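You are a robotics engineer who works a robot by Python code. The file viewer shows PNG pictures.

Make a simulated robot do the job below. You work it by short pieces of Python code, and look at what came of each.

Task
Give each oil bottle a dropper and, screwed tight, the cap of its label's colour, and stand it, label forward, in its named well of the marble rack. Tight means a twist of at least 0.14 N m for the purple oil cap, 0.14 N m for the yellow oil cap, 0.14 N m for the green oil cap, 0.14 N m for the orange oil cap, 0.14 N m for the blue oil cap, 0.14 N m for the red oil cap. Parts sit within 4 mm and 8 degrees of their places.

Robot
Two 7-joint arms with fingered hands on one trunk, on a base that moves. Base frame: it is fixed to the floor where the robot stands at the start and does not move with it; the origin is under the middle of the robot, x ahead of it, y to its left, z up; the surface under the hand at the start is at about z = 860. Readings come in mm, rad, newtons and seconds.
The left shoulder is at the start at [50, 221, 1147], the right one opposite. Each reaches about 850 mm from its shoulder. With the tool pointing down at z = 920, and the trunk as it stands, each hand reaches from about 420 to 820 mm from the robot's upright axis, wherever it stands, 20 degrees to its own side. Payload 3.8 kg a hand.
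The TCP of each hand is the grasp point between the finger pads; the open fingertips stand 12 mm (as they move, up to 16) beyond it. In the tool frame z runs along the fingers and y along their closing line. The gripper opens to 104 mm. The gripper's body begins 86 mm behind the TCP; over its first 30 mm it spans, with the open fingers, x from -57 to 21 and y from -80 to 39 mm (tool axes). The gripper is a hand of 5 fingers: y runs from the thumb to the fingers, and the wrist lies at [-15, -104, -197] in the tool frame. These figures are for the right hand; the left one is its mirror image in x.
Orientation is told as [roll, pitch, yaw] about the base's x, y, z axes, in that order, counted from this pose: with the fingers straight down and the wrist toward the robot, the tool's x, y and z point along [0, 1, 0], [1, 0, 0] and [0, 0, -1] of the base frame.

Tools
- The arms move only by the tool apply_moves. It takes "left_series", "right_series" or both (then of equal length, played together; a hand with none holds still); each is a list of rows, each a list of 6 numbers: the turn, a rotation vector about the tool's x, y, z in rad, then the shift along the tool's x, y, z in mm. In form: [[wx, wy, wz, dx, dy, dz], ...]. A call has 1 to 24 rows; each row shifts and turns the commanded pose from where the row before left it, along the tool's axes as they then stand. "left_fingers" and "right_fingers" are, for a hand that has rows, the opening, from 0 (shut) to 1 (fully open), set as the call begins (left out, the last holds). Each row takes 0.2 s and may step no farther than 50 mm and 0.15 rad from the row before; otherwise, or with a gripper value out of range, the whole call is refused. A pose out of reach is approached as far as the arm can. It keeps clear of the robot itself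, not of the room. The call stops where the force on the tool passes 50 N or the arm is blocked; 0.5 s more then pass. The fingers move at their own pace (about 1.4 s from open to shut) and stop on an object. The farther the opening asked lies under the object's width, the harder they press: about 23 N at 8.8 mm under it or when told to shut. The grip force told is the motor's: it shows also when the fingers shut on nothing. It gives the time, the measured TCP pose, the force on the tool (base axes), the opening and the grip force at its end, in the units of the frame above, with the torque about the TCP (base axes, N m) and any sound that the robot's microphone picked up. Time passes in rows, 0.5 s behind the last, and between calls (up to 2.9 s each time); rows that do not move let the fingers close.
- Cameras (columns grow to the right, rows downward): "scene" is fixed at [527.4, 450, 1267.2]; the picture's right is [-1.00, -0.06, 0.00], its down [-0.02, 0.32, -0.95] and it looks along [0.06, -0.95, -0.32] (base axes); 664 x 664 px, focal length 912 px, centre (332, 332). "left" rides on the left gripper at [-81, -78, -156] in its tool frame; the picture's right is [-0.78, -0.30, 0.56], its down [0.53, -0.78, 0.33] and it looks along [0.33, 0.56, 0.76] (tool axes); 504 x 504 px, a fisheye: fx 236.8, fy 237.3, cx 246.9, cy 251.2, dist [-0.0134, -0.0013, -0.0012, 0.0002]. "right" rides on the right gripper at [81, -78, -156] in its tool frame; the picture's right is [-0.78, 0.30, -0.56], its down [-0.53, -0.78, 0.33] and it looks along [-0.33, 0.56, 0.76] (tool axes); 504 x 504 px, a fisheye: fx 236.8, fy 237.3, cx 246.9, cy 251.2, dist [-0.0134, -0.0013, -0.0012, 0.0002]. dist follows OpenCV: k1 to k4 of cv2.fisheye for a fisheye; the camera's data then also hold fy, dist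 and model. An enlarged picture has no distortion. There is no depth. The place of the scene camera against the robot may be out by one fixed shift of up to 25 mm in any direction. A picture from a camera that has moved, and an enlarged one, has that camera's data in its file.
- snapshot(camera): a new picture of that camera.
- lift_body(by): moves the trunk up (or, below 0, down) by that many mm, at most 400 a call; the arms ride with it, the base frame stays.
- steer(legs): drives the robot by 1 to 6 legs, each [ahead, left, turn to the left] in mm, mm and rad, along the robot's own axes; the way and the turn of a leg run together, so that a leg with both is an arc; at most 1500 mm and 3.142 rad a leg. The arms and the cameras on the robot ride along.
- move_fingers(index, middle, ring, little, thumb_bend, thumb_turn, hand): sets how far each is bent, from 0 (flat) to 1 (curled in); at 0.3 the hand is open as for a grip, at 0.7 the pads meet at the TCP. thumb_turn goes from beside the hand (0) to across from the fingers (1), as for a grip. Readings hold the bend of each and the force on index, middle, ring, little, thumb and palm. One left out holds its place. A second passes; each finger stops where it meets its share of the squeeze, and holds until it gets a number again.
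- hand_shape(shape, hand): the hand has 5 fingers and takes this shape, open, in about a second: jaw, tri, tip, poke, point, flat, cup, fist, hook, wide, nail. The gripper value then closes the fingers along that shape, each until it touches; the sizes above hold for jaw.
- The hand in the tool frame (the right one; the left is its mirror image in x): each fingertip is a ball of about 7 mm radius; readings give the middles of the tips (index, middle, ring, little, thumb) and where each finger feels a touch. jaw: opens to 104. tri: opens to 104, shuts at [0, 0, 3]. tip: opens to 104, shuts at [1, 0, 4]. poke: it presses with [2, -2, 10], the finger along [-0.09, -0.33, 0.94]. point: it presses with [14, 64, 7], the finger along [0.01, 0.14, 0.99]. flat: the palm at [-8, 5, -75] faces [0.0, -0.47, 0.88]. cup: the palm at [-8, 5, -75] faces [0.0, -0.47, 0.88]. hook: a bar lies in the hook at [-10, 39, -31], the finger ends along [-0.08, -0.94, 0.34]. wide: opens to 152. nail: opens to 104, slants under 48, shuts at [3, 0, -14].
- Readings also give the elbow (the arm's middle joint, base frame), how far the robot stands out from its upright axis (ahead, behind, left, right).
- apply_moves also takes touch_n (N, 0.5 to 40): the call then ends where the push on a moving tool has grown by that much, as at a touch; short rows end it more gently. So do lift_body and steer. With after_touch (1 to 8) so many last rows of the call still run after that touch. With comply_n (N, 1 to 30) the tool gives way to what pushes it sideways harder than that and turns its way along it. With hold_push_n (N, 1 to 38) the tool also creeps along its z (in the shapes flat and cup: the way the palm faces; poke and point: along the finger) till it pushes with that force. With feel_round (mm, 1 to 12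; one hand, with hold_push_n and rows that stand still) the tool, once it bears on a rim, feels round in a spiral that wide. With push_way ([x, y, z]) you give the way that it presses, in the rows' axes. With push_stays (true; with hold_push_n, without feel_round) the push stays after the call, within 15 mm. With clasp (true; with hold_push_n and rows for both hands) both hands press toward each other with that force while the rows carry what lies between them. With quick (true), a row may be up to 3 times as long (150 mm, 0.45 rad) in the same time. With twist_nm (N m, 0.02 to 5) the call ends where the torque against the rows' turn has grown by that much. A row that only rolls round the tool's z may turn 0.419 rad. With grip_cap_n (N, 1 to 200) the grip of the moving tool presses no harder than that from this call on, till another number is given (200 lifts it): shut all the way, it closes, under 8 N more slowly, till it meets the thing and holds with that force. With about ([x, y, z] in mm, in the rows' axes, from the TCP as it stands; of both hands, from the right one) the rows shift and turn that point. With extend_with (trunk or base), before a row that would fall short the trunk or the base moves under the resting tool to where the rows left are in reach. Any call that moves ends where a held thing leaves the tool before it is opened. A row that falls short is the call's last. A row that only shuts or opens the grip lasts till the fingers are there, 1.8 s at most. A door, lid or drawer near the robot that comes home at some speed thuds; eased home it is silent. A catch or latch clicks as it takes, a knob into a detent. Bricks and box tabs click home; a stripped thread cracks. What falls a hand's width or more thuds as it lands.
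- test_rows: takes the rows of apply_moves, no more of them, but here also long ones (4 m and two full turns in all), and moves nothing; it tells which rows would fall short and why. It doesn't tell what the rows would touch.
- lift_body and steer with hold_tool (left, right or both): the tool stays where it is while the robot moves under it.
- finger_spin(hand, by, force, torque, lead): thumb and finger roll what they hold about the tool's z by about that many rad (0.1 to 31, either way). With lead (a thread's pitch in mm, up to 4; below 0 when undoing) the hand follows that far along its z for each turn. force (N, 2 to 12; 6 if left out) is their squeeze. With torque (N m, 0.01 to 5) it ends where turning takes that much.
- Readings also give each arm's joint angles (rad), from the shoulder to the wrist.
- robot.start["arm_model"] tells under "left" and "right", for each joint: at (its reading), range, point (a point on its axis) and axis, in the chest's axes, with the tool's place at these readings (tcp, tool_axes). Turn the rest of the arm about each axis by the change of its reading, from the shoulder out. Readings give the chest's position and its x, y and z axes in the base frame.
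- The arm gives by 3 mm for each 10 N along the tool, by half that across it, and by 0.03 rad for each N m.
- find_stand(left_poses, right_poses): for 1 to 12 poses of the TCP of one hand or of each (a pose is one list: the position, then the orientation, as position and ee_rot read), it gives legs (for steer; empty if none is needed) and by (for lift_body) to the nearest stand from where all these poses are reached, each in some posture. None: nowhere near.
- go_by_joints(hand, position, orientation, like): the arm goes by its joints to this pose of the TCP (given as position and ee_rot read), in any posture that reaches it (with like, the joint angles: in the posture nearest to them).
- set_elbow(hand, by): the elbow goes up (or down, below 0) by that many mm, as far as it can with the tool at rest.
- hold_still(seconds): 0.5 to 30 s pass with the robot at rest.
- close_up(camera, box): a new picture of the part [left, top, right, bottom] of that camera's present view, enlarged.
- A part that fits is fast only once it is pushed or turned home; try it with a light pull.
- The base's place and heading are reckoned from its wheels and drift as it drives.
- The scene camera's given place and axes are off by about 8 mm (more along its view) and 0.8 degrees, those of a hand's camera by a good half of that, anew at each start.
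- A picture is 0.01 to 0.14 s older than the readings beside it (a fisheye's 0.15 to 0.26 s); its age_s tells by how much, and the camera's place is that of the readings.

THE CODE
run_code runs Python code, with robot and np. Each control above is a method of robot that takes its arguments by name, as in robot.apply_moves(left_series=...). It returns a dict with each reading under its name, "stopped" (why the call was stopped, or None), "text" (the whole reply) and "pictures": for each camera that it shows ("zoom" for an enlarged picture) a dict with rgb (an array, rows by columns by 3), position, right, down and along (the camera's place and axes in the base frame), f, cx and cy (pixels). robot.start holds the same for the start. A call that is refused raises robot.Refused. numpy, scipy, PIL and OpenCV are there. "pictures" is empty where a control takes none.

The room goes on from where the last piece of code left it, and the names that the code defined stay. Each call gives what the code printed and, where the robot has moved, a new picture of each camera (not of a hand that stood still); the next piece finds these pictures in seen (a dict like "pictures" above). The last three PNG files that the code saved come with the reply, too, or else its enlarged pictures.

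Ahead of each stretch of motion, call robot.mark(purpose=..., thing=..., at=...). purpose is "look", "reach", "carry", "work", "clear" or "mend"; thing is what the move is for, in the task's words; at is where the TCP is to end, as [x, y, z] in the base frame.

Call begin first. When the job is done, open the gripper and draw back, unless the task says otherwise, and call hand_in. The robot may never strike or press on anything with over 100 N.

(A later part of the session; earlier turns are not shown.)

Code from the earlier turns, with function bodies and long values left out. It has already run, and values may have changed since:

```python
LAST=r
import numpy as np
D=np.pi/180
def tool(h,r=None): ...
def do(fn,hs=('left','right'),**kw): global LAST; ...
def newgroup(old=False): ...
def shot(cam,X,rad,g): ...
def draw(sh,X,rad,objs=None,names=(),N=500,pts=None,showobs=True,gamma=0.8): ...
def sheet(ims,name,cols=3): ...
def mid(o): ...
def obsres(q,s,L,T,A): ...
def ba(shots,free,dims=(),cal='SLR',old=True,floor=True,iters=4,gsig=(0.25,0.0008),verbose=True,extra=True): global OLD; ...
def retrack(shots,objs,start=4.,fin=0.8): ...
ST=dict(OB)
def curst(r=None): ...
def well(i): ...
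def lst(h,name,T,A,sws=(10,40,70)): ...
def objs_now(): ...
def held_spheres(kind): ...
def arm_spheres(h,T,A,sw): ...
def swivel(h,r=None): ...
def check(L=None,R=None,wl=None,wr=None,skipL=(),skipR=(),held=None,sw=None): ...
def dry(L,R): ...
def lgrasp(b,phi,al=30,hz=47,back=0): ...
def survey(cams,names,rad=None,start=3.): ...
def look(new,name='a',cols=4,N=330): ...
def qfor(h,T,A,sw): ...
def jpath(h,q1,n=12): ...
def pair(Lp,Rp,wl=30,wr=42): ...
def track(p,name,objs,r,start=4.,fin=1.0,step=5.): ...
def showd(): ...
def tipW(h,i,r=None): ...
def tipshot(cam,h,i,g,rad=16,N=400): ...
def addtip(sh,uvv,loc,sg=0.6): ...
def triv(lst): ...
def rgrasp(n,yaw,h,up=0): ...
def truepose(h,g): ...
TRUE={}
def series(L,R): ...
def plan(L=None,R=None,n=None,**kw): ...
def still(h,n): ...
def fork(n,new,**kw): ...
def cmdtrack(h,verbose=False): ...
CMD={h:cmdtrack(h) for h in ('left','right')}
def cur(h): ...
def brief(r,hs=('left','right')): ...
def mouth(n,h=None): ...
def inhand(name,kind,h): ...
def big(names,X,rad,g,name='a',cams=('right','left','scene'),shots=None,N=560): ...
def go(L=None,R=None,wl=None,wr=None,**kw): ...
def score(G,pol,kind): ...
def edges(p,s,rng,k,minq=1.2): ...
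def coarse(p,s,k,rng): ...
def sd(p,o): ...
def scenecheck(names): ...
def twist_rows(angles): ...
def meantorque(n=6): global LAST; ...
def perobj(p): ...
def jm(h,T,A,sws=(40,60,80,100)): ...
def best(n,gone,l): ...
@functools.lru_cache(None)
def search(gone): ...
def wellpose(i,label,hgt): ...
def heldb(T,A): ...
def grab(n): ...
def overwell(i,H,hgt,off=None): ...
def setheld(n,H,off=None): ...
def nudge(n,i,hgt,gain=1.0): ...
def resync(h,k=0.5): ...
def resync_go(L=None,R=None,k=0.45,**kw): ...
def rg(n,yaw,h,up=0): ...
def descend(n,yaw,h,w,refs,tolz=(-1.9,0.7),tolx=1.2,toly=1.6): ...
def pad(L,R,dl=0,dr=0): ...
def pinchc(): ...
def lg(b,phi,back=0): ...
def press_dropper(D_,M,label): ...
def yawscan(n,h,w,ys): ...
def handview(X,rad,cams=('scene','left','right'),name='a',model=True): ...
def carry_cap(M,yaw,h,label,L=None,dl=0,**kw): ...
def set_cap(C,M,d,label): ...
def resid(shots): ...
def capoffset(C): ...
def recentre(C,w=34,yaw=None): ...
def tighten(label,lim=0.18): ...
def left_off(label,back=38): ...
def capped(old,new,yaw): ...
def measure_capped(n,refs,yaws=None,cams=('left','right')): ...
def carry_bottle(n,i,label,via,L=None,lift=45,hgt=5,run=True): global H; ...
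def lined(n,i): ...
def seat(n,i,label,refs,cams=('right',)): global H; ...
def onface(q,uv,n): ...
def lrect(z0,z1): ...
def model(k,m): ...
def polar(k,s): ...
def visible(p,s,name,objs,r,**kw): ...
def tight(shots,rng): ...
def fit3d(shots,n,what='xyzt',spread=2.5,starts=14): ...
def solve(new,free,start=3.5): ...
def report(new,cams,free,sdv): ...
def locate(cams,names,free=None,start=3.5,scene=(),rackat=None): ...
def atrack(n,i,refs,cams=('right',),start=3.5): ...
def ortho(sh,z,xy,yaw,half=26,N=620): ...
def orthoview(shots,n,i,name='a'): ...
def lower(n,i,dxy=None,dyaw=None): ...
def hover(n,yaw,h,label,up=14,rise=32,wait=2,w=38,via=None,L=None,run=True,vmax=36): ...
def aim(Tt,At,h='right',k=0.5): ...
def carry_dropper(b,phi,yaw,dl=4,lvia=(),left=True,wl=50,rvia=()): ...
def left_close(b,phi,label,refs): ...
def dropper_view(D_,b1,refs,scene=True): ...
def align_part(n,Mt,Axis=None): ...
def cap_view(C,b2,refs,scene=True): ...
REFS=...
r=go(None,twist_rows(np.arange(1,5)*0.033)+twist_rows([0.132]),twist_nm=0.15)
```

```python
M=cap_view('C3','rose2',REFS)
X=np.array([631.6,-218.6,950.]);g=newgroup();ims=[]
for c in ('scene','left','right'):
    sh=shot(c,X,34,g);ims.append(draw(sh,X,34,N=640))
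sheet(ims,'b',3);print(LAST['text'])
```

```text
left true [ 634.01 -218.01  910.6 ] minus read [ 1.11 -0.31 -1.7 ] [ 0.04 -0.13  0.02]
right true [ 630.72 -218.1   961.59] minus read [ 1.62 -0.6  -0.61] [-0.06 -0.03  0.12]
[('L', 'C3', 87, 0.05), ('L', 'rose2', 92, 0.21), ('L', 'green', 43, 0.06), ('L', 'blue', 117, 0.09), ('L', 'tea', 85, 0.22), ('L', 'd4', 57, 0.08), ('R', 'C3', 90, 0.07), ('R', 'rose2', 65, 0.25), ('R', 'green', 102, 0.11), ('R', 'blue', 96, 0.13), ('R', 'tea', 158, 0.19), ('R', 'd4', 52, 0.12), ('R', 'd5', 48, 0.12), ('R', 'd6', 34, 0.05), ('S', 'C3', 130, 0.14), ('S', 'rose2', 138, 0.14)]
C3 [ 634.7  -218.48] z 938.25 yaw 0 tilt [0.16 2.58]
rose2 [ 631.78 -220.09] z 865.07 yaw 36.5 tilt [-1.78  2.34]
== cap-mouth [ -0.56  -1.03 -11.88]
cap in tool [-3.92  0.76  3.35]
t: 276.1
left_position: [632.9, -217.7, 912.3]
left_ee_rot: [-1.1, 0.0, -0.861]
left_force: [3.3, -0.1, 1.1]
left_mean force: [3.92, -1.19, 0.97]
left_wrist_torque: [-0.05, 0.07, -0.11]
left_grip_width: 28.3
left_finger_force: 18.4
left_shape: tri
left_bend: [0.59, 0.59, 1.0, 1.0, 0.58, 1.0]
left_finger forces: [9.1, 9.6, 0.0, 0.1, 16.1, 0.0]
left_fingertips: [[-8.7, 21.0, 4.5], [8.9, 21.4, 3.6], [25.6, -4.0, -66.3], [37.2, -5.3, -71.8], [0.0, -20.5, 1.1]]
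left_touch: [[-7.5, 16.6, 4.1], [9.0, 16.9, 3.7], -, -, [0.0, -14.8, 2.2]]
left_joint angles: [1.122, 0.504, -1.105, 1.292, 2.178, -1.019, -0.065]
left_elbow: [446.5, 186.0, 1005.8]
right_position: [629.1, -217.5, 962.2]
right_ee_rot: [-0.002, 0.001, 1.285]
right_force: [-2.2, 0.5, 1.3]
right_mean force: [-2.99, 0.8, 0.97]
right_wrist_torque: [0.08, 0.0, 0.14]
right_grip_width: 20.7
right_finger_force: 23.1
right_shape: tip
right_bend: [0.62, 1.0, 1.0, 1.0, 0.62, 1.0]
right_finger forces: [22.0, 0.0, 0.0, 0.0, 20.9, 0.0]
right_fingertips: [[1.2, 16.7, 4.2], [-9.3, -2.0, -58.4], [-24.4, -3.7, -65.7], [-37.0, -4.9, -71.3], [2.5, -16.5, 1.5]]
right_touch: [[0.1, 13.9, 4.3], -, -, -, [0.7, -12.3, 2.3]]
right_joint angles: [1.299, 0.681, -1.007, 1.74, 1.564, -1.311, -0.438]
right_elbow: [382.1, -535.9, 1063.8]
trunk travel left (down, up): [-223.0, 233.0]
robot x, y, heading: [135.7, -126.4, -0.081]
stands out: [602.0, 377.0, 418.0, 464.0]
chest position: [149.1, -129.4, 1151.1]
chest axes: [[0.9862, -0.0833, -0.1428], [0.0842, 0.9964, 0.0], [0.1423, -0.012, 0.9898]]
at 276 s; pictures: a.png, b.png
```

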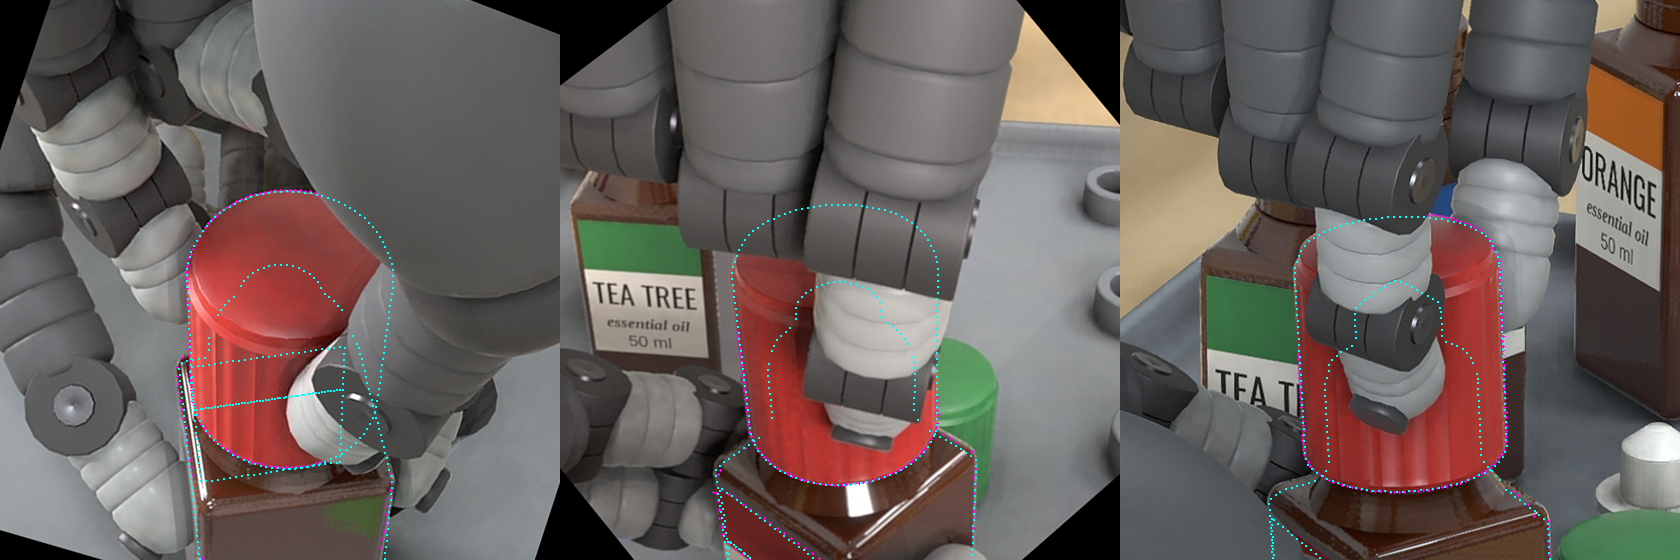

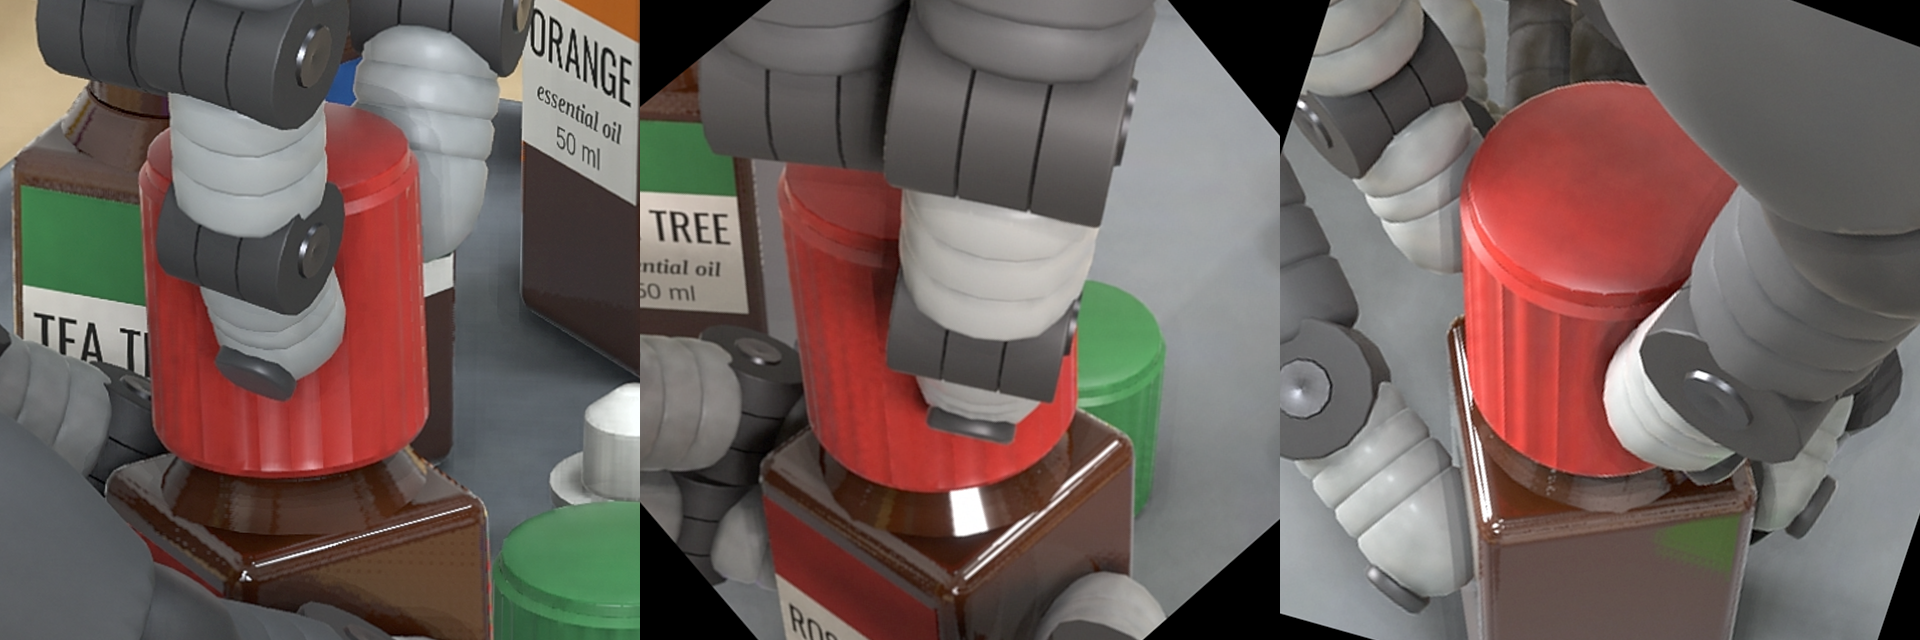

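```python
T0,A0_=tool('right');Tc,Ac=cur('right');d=A0_@np.array([-2.3,0,0])
robot.mark(purpose='mend',thing='centre the pinch on the red oil cap',at=(T0+d).round().tolist())
Tn=T0+d+[0,0,-0.5]
r=go(None,[(Tc,Ac),(Tc+0.6*(Tn-Tc),Ac),(Tn,Ac)],wr=34)
M=cap_view('C3','rose2',REFS);print(LAST['left_position'],LAST['left_force'])
```

```text
t 277.7 stopped: None
  right [632.3, -216.3, 962.4] rpy [-0.1  0.2 73.5] F [0.2, -0.6, 0.0] M [-0.05, 0.03, 0.02] w 36.1 grip 0.0 [0.0, 0.1, 0.1, 0.0, 0.0, 0.1]
     q [1.302, 0.674, -1.009, 1.728, 1.56, -1.314, -0.44] elbow [385.6, -534.4, 1059.7] tips [[-0.4, 23.9, 4.9], [-0.5, -25.4, 3.3]]
  > left_touch: [[-7.7, 16.0, 2.8], [9.1, 15.5, 2.8], -, -, [0.0, -16.4, 1.5]]
    right read-aim [0.99 1.85 0.7 ] aim [ 631.31 -218.15  961.7 ]
left true [ 633.27 -218.26  912.65] minus read [ 0.97 -0.26 -0.25] [-0.01  0.04 -0.04]
right true [ 631.17 -217.23  961.33] minus read [-1.13 -0.93 -1.07] [-0.    0.03  0.01]
[('L', 'C3', 55, 0.05), ('L', 'rose2', 94, 0.21), ('L', 'green', 31, 0.04), ('L', 'blue', 118, 0.1), ('L', 'tea', 59, 0.12), ('L', 'd4', 58, 0.09), ('R', 'C3', 135, 0.07), ('R', 'rose2', 61, 0.44), ('R', 'green', 101, 0.08), ('R', 'blue', 95, 0.13), ('R', 'tea', 157, 0.18), ('R', 'd4', 52, 0.12), ('R', 'd5', 48, 0.06), ('R', 'd6', 33, 0.07), ('S', 'C3', 122, 0.14), ('S', 'rose2', 152, 0.11)]
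C3 [ 632.05 -218.37] z 937.82 yaw 0 tilt [0.62 1.14]
rose2 [ 631.01 -218.31] z 865.07 yaw 39.1 tilt [-0.64  1.01]
== cap-mouth [ -0.46  -1.01 -12.41]
cap in tool [-1.16 -0.83  3.51]
[632.3, -218.0, 912.9] [0.2, 0.2, 0.3]
at 278 s; pictures: scene, right, a.png
```

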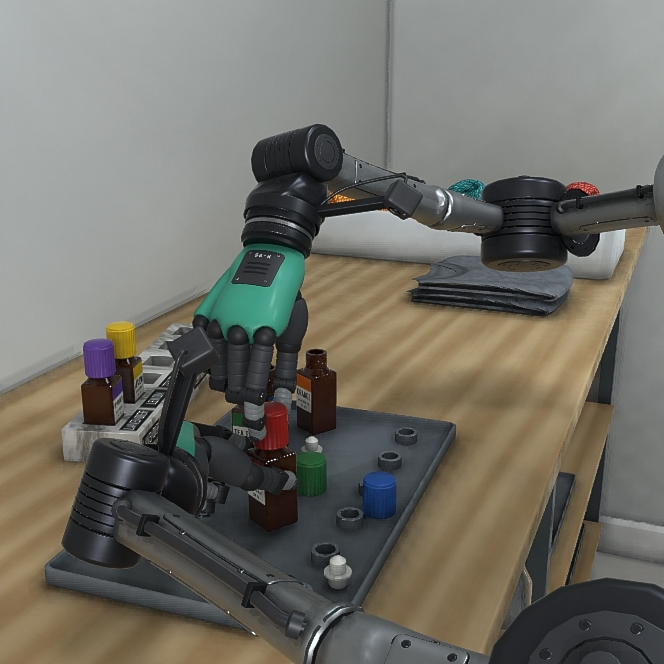

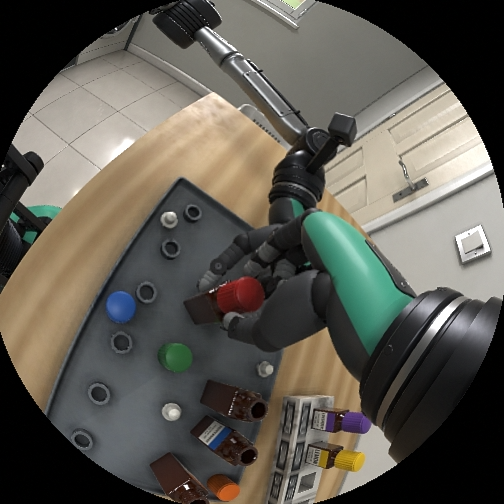

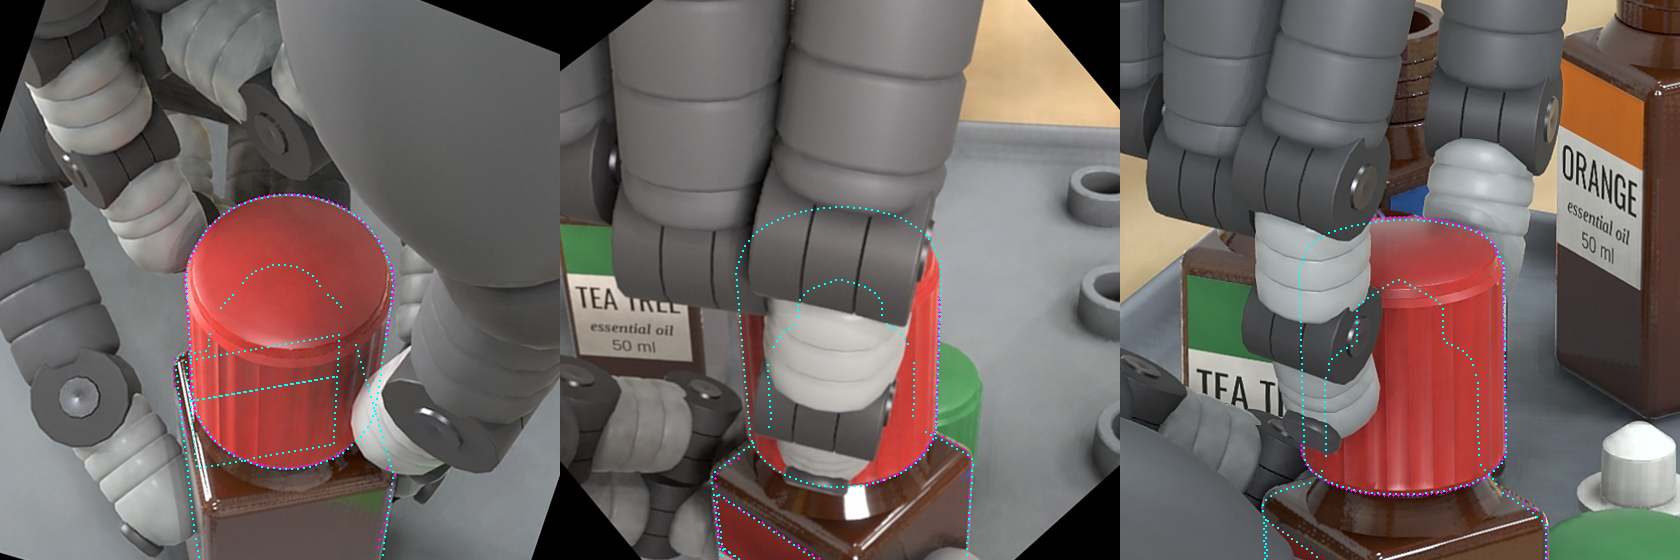

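```python
Tc,Ac=cur('right');Tn=Tc+Ac@np.array([-1.0,-1.0,0])
robot.mark(purpose='work',thing='screw the red oil cap tight',at=Tn.round().tolist())
r=go(None,[(Tn,Ac)]*3,wr=0,grip_cap_n=24)
new=locate(['left','right'],['C3','rose2']+REFS,free={'C3':'xzt','rose2':'xyt'},scene=['C3','rose2']);capoffset('C3')
```

```text
t 278.8 stopped: None
  right [631.2, -219.1, 961.7] rpy [ 0.   0.1 73.3] F [-0.6, 0.3, 0.4] M [0.03, 0.0, -0.01] w 25.0 grip 23.2 [17.8, 0.1, 0.1, 0.0, 17.8, 0.0]
     q [1.302, 0.675, -1.009, 1.726, 1.562, -1.314, -0.443] elbow [385.4, -535.8, 1063.3] tips [[0.3, 17.7, 4.1], [0.3, -18.4, 1.5]]
  > left_mean force: [-0.4, -0.03, 0.86]
  > left_touch: [[-8.1, 16.1, 2.9], [9.3, 15.6, 2.7], -, -, [0.1, -15.9, 2.0]]
  > right_mean force: [-0.05, -0.15, 0.16]
  > right_touch: [[0.1, 13.9, 3.7], -, -, -, [0.7, -13.9, 2.1]]
    right read-aim [-0.78  0.29 -0.  ] aim [ 631.98 -219.39  961.7 ]
left true [ 633.62 -218.31  912.58] minus read [ 0.92 -0.21 -0.42] [-0.02  0.05 -0.03]
right true [ 632.48 -218.46  961.66] minus read [ 1.28  0.64 -0.04] [-0.02 -0.03  0.1 ]
[('L', 'C3', 105, 0.12), ('L', 'rose2', 93, 0.21), ('L', 'green', 39, 0.09), ('L', 'blue', 118, 0.09), ('L', 'tea', 65, 0.08), ('L', 'd4', 58, 0.1), ('R', 'C3', 132, 0.06), ('R', 'rose2', 63, 0.47), ('R', 'green', 102, 0.05), ('R', 'blue', 96, 0.14), ('R', 'tea', 155, 0.19), ('R', 'd4', 52, 0.11), ('R', 'd5', 49, 0.11), ('R', 'd6', 35, 0.07), ('S', 'C3', 121, 0.11), ('S', 'rose2', 151, 0.11)]
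C3 [ 632.51 -218.31] z 937.59 yaw 0 tilt [0.66 1.01]
rose2 [ 631.53 -218.41] z 865.07 yaw 39.6 tilt [-0.69  0.96]
cap in tool [0.02 0.16 4.07]
at 279 s; pictures: scene, right, 1193_zoom.png, 1195_zoom.png, 1196_zoom.png
```

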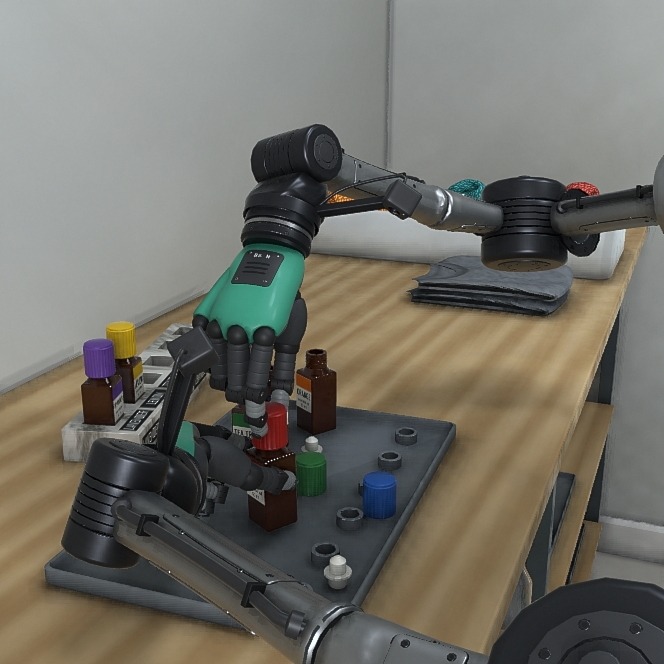

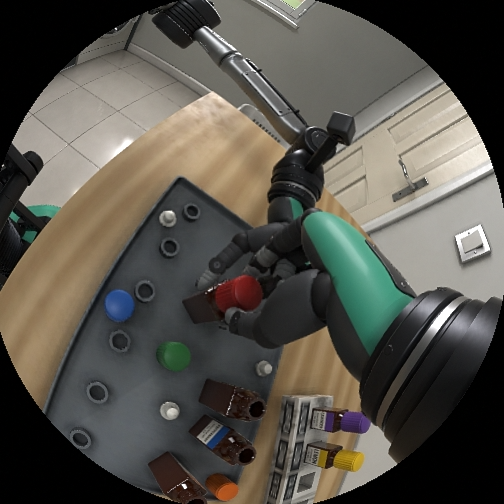

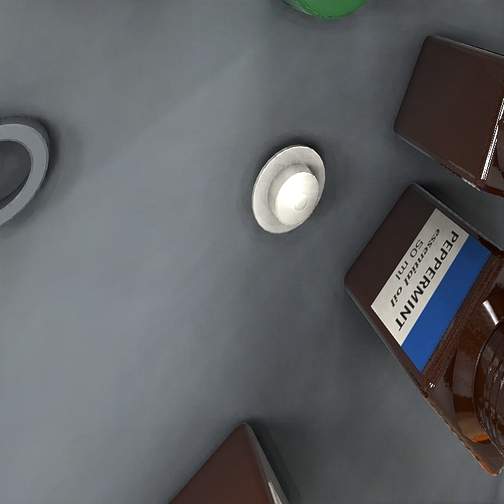

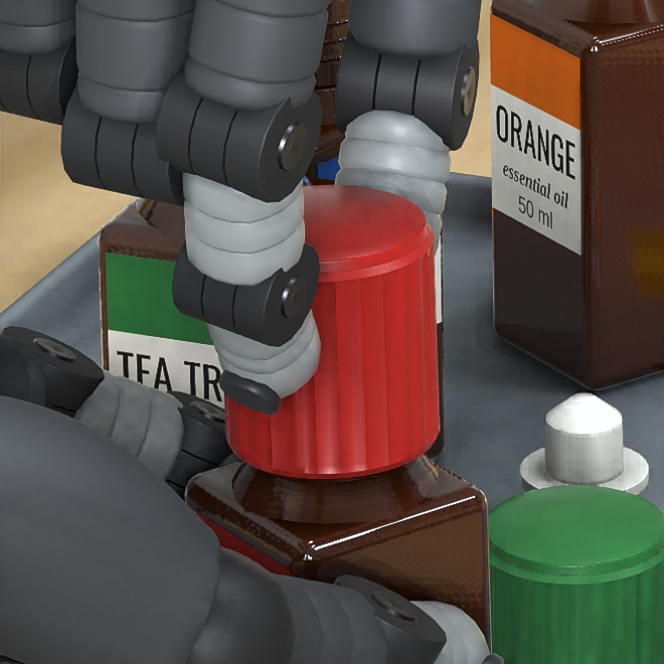

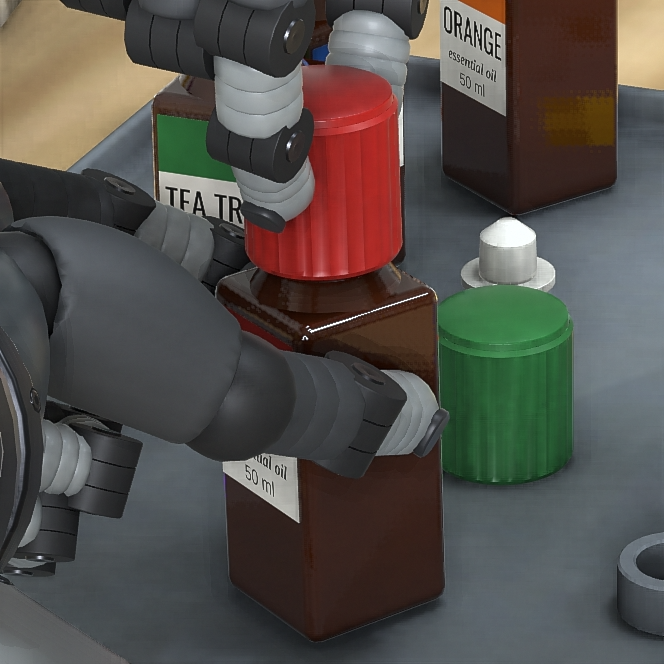

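```python
y0=np.degrees(LAST['right_ee_rot'][2])
r=go(None,twist_rows(np.arange(1,13)*0.04),twist_nm=0.18)
if r['stopped']: CMD['right']=tool('right')
print('turned',y0-np.degrees(LAST['right_ee_rot'][2]),'left',r['left_wrist_torque'],r['left_force']);meantorque(2)
M=cap_view('C3','rose2',REFS)
```

```text
t 281.8 stopped: stopped in row 9 (right hand): the torque grew by the amount asked; the commanded pose is now the measured one
  right [630.9, -218.6, 961.8] rpy [ 0.2 -0.2 54.4] F [0.3, -0.3, 0.0] M [0.01, 0.01, 0.1] w 23.0 grip 23.4 [21.5, 0.0, 0.0, 0.0, 21.3, 0.0]
     q [1.285, 0.733, -1.025, 1.874, 1.344, -1.243, -0.017] elbow [373.2, -548.5, 1060.8] tips [[3.7, 16.5, 4.2], [-2.9, -19.3, 1.9]]
  > left_touch: [[-8.0, 15.8, 3.1], [9.0, 16.2, 3.2], -, -, [0.8, -15.9, 3.0]]
  > right_touch: [[3.8, 13.8, 3.6], -, -, -, [-1.4, -14.0, 1.6]]
  > stopped in row 9 (right hand): the torque grew by the amount asked; the commanded pose is now the measured one
    right read-aim [-0.93  0.57  0.1 ] aim [ 631.83 -219.17  961.7 ]
turned 18.907607239317173 left [0.03, 0.04, -0.07] [-0.9, 0.0, 1.4]
right [0.22 0.23] mean M [-0.02  0.01  0.23] F [-0.4  -0.1   0.75]
left [-0.22 -0.25] mean M [ 0.01 -0.01 -0.23] F [ 0.1 -0.6 -0.1]
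left true [ 633.5  -217.61  912.64] minus read [ 1.1  -0.01 -0.56] [-0.    0.08 -0.12]
right true [ 633.05 -220.15  960.1 ] minus read [ 0.75 -1.45 -1.2 ] [-0.03  0.07  0.09]
[('L', 'C3', 128, 0.06), ('L', 'rose2', 89, 0.21), ('L', 'green', 28, 0.07), ('L', 'blue', 117, 0.08), ('L', 'tea', 57, 0.12), ('L', 'd4', 57, 0.09), ('R', 'C3', 133, 0.06), ('R', 'rose2', 46, 0.47), ('R', 'green', 101, 0.07), ('R', 'blue', 92, 0.16), ('R', 'tea', 146, 0.16), ('R', 'd4', 46, 0.05), ('R', 'd6', 37, 0.04), ('S', 'C3', 141, 0.16), ('S', 'rose2', 149, 0.09)]
C3 [ 631.34 -216.79] z 937.87 yaw 0 tilt [-0.94 -0.99]
rose2 [ 632.69 -218.58] z 865.07 yaw 35.1 tilt [-1.8  -0.83]
== cap-mouth [ -0.11  -0.89 -12.33]
cap in tool [3.33 1.74 2.25]
at 283 s; pictures: scene, right, a.png
```

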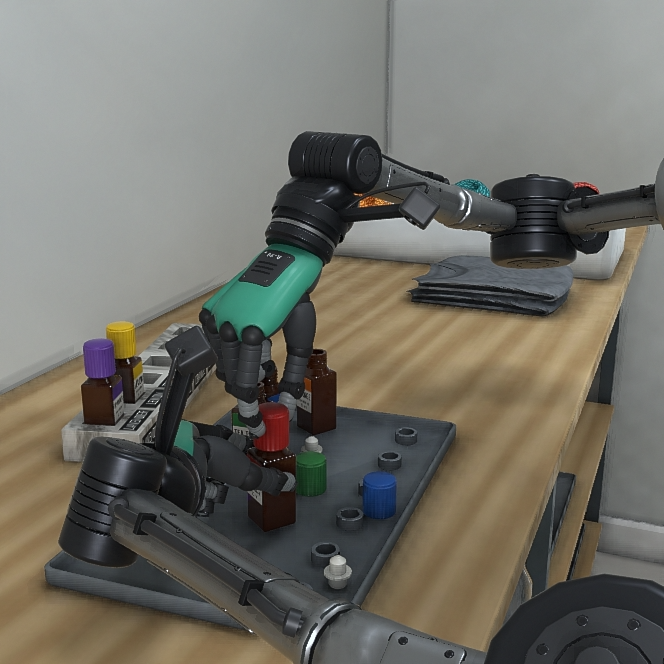

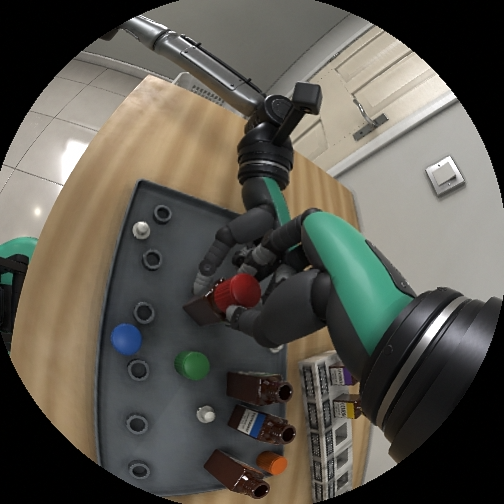

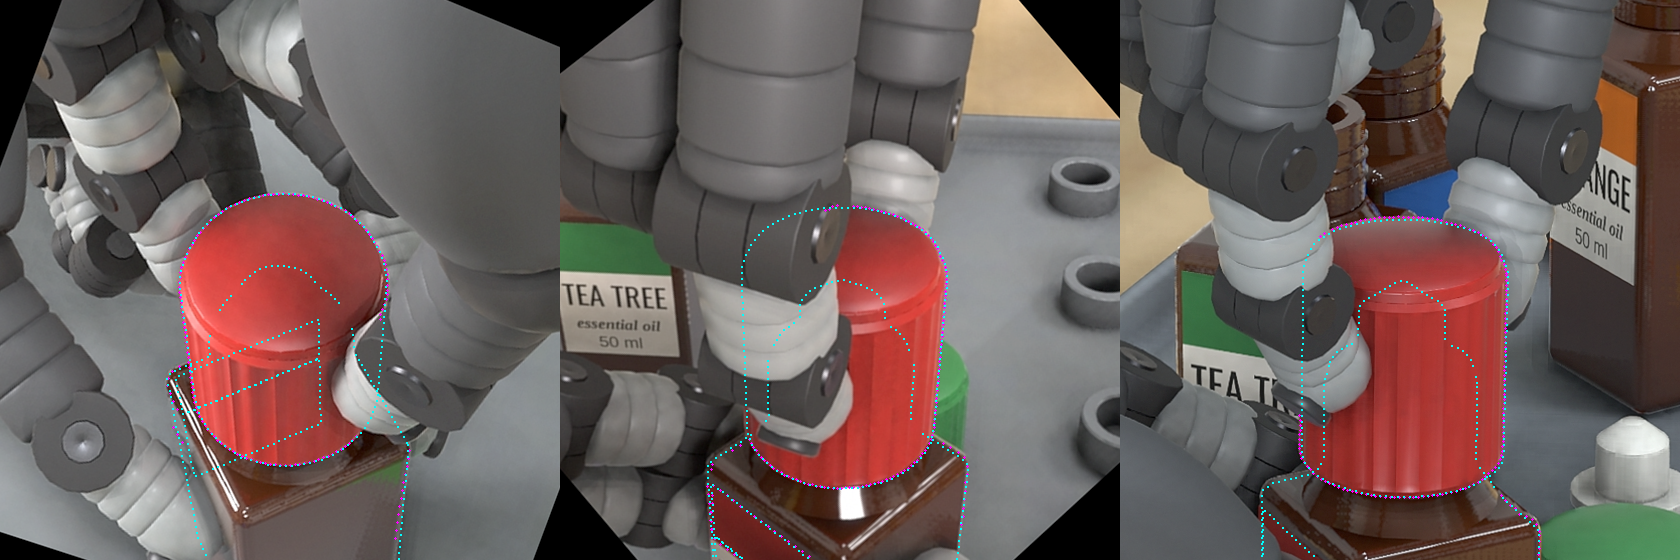

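```python
r=left_off('rosemary');capped(['C3','rose2'],'rose3',20)
new=measure_capped('rose3',REFS);T,A=TRUE['right'][:2];print('cap in tool',(mouth('rose3',92.5)-T)@A)
```

```text
t 285.6 stopped: None
  left [656.3, -194.2, 936.6] rpy [-63.    0.2 -49.4] F [0.9, -0.5, 0.7] M [-0.03, 0.0, 0.03] w 53.8 grip 0.1 [0.0, 0.1, 0.1, 0.1, 0.0, 0.0]
     q [1.176, 0.497, -1.07, 1.201, 2.199, -1.117, -0.075] elbow [455.2, 183.1, 1020.7] tips [[-8.8, 34.3, 4.8], [8.2, 33.9, 3.5], [-0.4, -35.3, 3.0]]
  > right_touch: [[-0.5, 13.5, 3.6], -, -, -, [-0.3, -14.4, 4.0]]
    left read-aim [-1.99  1.48  2.34] aim [ 658.29 -195.68  934.26]
left true [ 656.76 -194.07  937.67] minus read [0.46 0.13 1.07] [ 0.01 -0.2  -0.04]
right true [ 632.68 -219.73  960.54] minus read [ 0.48 -0.93 -0.46] [ 0.01 -0.02  0.09]
[('L', 'rose3', 160, 0.27), ('L', 'green', 14, 0.05), ('L', 'blue', 100, 0.08), ('L', 'tea', 127, 0.12), ('L', 'd4', 52, 0.08), ('R', 'rose3', 99, 0.2), ('R', 'green', 101, 0.1), ('R', 'blue', 93, 0.14), ('R', 'tea', 148, 0.18), ('R', 'd4', 45, 0.05), ('R', 'd6', 39, 0.06), ('S', 'rose3', 233, 0.16)]
rose3 [ 632.11 -218.45] z 864.79 yaw 26.0 tilt [-0.82 -0.11]
left true [ 656.74 -194.04  937.63] minus read [0.44 0.16 1.03] [-0.01 -0.2  -0.03]
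right true [ 632.69 -219.73  960.54] minus read [ 0.49 -0.93 -0.46] [ 0.01 -0.02  0.09]
[('L', 'rose3', 162, 0.26), ('L', 'green', 14, 0.05), ('L', 'blue', 100, 0.08), ('L', 'tea', 127, 0.13), ('L', 'd4', 52, 0.08), ('R', 'rose3', 98, 0.2), ('R', 'green', 101, 0.1), ('R', 'blue', 93, 0.15), ('R', 'tea', 149, 0.19), ('R', 'd4', 45, 0.05), ('R', 'd6', 39, 0.06), ('S', 'rose3', 228, 0.11)]
rose3 [ 632.25 -218.71] z 864.71 yaw 26.5 tilt [-1.01 -0.2 ]
[('L', 'rose3', 162, 0.26), ('L', 'green', 14, 0.05), ('L', 'blue', 100, 0.08), ('L', 'tea', 127, 0.13), ('L', 'd4', 52, 0.08), ('R', 'rose3', 98, 0.2), ('R', 'green', 101, 0.1), ('R', 'blue', 93, 0.15), ('R', 'tea', 149, 0.19), ('R', 'd4', 45, 0.05), ('R', 'd6', 39, 0.06), ('S', 'rose3', 228, 0.11)]
cap in tool [2.16 1.69 3.35]
at 286 s; pictures: scene, left, a.png
```

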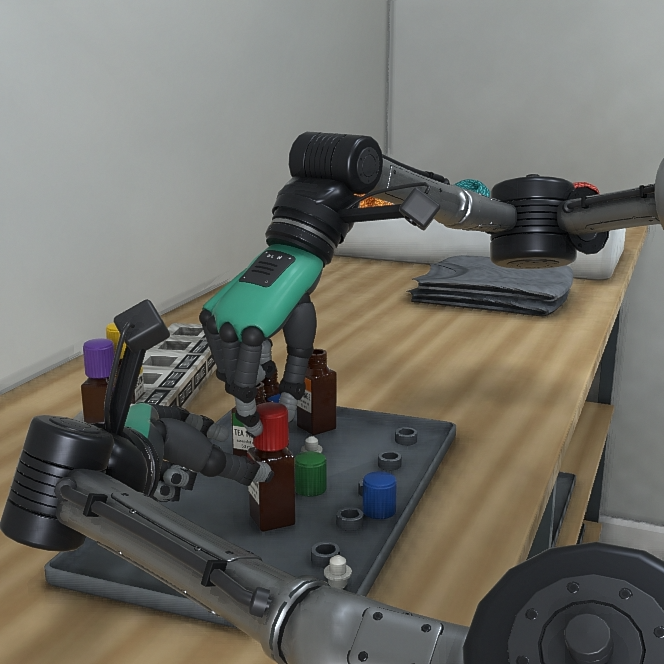

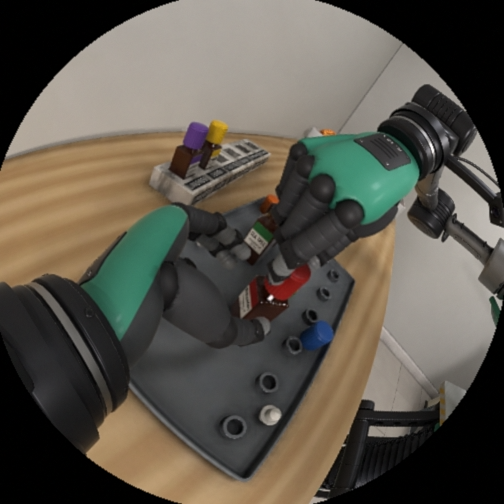

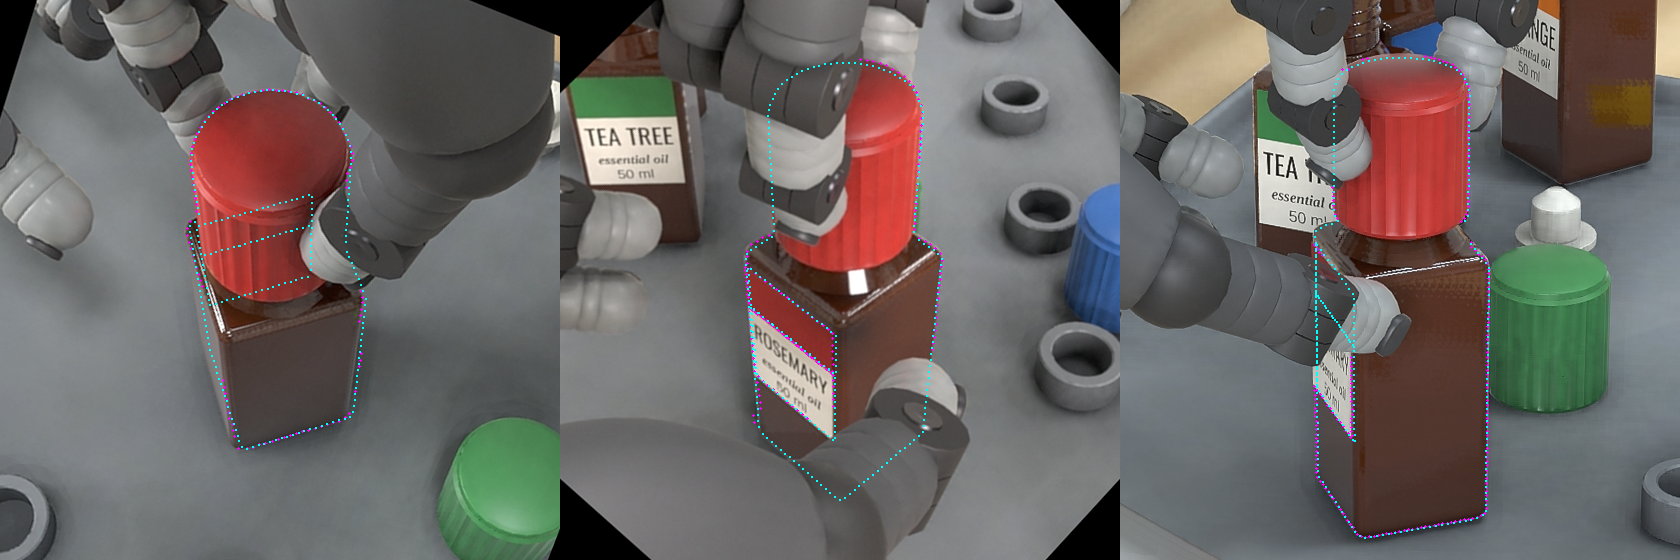

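```python
robot.mark(purpose='work',thing='turn the rosemary oil bottle so its label will face forward',at=cur('right')[0].round().tolist())
r=do('finger_spin',hand='right',by=2.0,force=6)
def yawfind(n,ys):
    X=mid(ST[n]);g=newgroup();ims=[]
    for c in ('right','left','scene'):
        sh=shot(c,X,62,g)
        if sh is not None: ims.append(draw(sh,X,62,ST,[n],N=560))
    sheet(ims,'b',len(ims))
ST['rose3'].update(yaw=26.5-115,tilt=np.zeros(2));yawfind('rose3',None)
```

```text
t 296.5 stopped: it turns too hard, or the strokes slip, at about 0.02 N m
  left [656.3, -194.2, 936.1] rpy [-62.9   0.2 -49.5] F [-0.1, 0.0, -0.7] M [0.0, 0.02, 0.03] w 53.8 grip 0.0 [0.1, 0.0, 0.1, 0.1, 0.0, 0.0]
     q [1.176, 0.497, -1.07, 1.201, 2.199, -1.117, -0.075] elbow [455.2, 183.1, 1020.7] tips [[-8.8, 34.3, 4.8], [8.2, 33.9, 3.5], [-0.4, -35.3, 3.0]]
  right [632.3, -218.8, 960.7] rpy [ 0.2 -0.2 54.1] F [-0.4, 0.4, 0.3] M [0.01, 0.01, -0.02] w 30.1 grip 0.0 [0.1, 0.0, 0.1, 0.1, 0.2, 0.0]
     q [1.285, 0.733, -1.025, 1.876, 1.342, -1.243, -0.014] elbow [373.2, -548.5, 1060.8] tips [[7.4, 20.8, 4.5], [-7.4, -21.9, 3.7]]
  > fingers rolled: 1.902
  > strokes: 5
at 297 s; pictures: scene, right, b.png
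```

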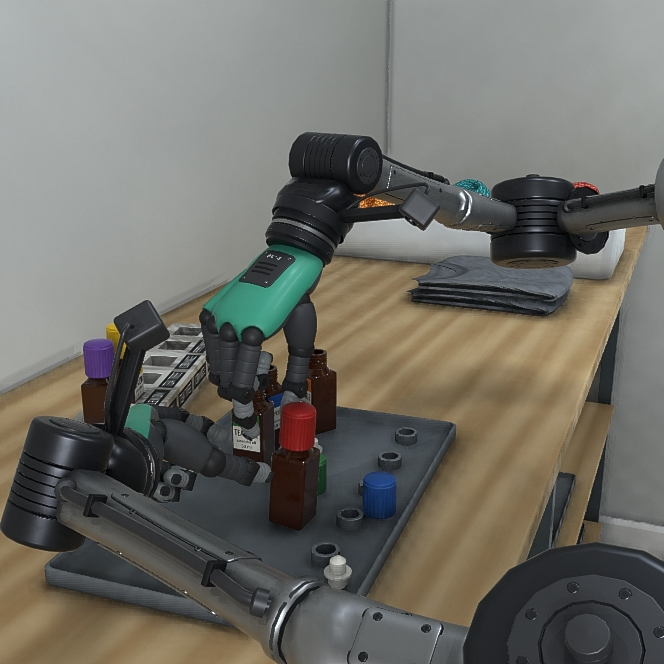

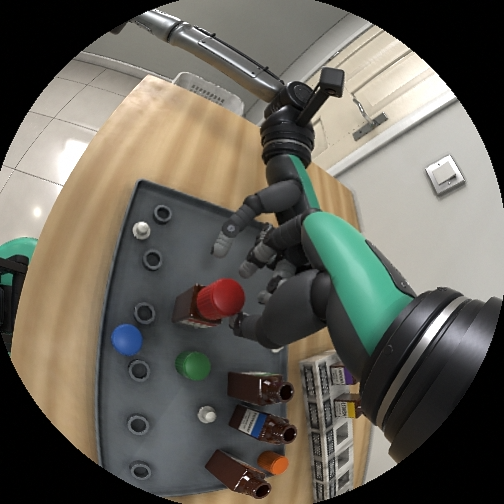

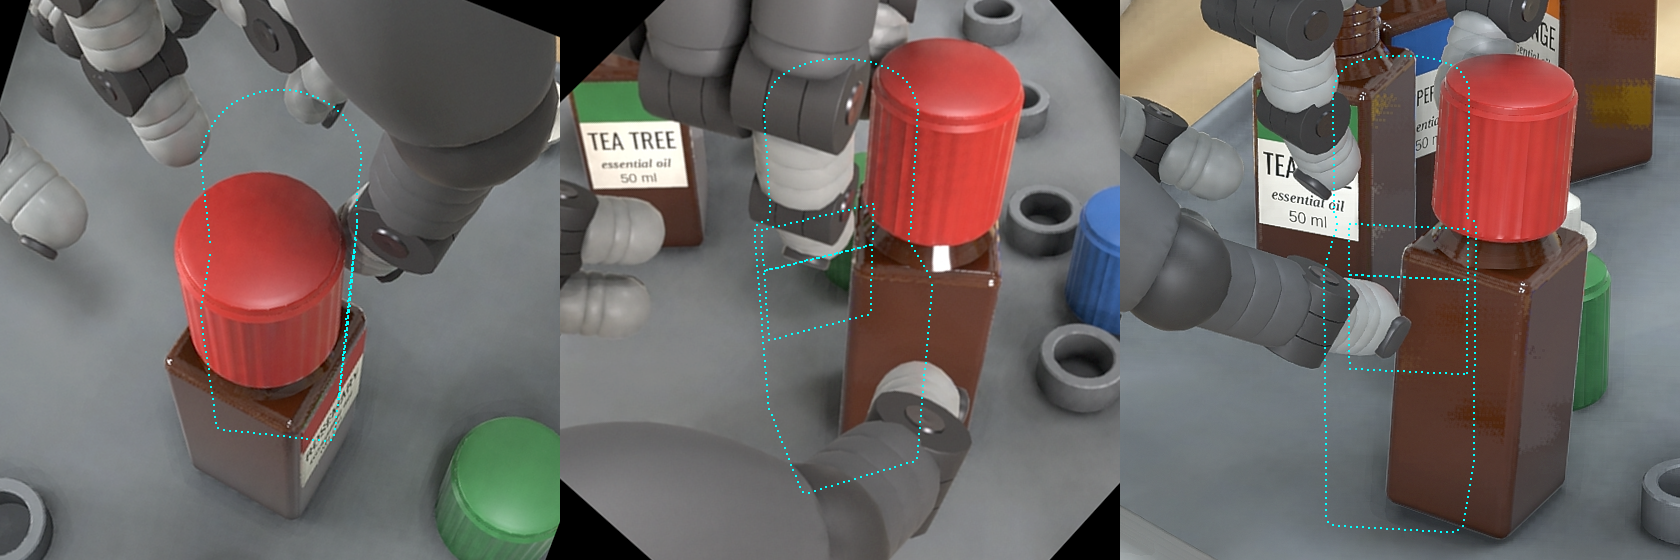

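```python
r=robot.hold_still(seconds=1.0);LAST=r;print(r['text'][:200], r['right_finger forces'], r['right_fingertips'], r['left_finger forces'])
ST['rose3'].update(xy=np.array([617.,-210.]),yaw=-112.);yawfind('rose3',None)
```

```text
t: 297.8
left_position: [656.3, -194.2, 936.1]
left_ee_rot: [-1.098, 0.003, -0.864]
left_force: [0.4, -0.4, -0.2]
left_mean force: [0.13, 0.08, -0.06]
left_wrist_torque: [0.01, -0.02, 0.01]
left_grip_ [0.0, 0.1, 0.0, 0.0, 0.2, 0.1] [[-0.4, 22.5, 4.1], [-8.8, -3.9, -47.1], [-25.1, -6.3, -55.6], [-36.1, -8.9, -62.3], [-0.1, -23.2, 2.4]] [0.1, 0.1, 0.0, 0.0, 0.0, 0.0]
at 298 s; pictures: scene, b.png
```

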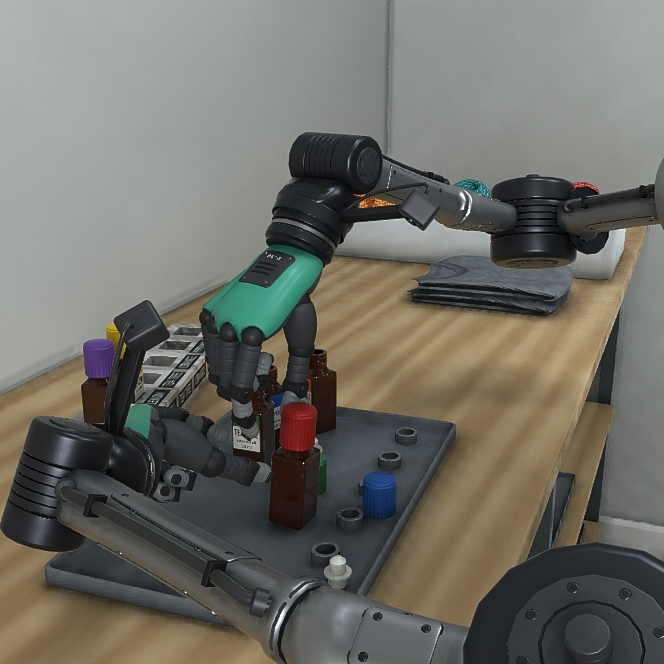

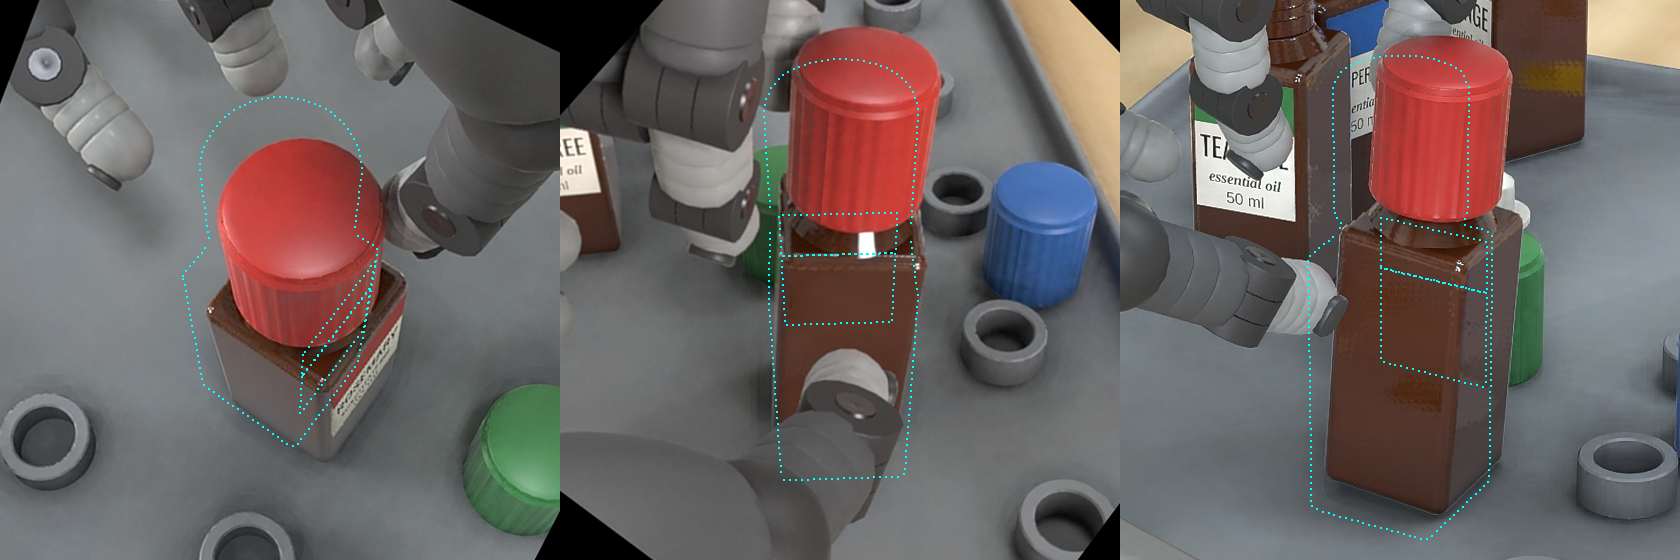

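```python
ST['rose3'].update(xy=np.array([614.,-218.]),yaw=-110.,tilt=np.array([0,-3*D]))
new=measure_capped('rose3',REFS)
X=np.r_[ST['rose3']['xy'],872];g=newgroup();ims=[]
for c in ('scene','left','right'):
    sh=shot(c,X,34,g);ims.append(draw(sh,X,34,N=640))
sheet(ims,'b',3)
```

```text
left true [ 656.73 -194.03  936.95] minus read [0.43 0.17 0.85] [-0.04 -0.17 -0.02]
right true [ 632.9  -219.56  960.45] minus read [ 0.6  -0.86 -0.35] [0.05 0.05 0.12]
[('L', 'rose3', 127, 0.1), ('L', 'green', 22, 0.07), ('L', 'blue', 101, 0.1), ('L', 'tea', 131, 0.2), ('L', 'd4', 52, 0.06), ('R', 'rose3', 101, 0.13), ('R', 'green', 101, 0.09), ('R', 'blue', 93, 0.16), ('R', 'tea', 146, 0.19), ('R', 'd4', 46, 0.04), ('R', 'd6', 40, 0.05), ('S', 'rose3', 240, 0.07)]
rose3 [ 614.98 -220.2 ] z 866.3 yaw -112.2 tilt [-1.65 -3.91]
left true [ 656.77 -194.05  936.92] minus read [0.47 0.15 0.82] [-0.03 -0.14 -0.03]
right true [ 632.89 -219.55  960.46] minus read [ 0.59 -0.85 -0.34] [0.05 0.05 0.12]
[('L', 'rose3', 128, 0.12), ('L', 'green', 22, 0.07), ('L', 'blue', 101, 0.1), ('L', 'tea', 131, 0.2), ('L', 'd4', 51, 0.06), ('R', 'rose3', 101, 0.13), ('R', 'green', 101, 0.09), ('R', 'blue', 93, 0.16), ('R', 'tea', 146, 0.18), ('R', 'd4', 46, 0.04), ('R', 'd6', 40, 0.05), ('S', 'rose3', 240, 0.06)]
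rose3 [ 614.97 -220.12] z 866.32 yaw -112.1 tilt [-1.62 -3.91]
[('L', 'rose3', 128, 0.12), ('L', 'green', 22, 0.07), ('L', 'blue', 101, 0.1), ('L', 'tea', 131, 0.2), ('L', 'd4', 51, 0.06), ('R', 'rose3', 101, 0.13), ('R', 'green', 101, 0.09), ('R', 'blue', 93, 0.16), ('R', 'tea', 146, 0.18), ('R', 'd4', 46, 0.04), ('R', 'd6', 40, 0.05), ('S', 'rose3', 240, 0.06)]
at 298 s; pictures: a.png, b.png
```

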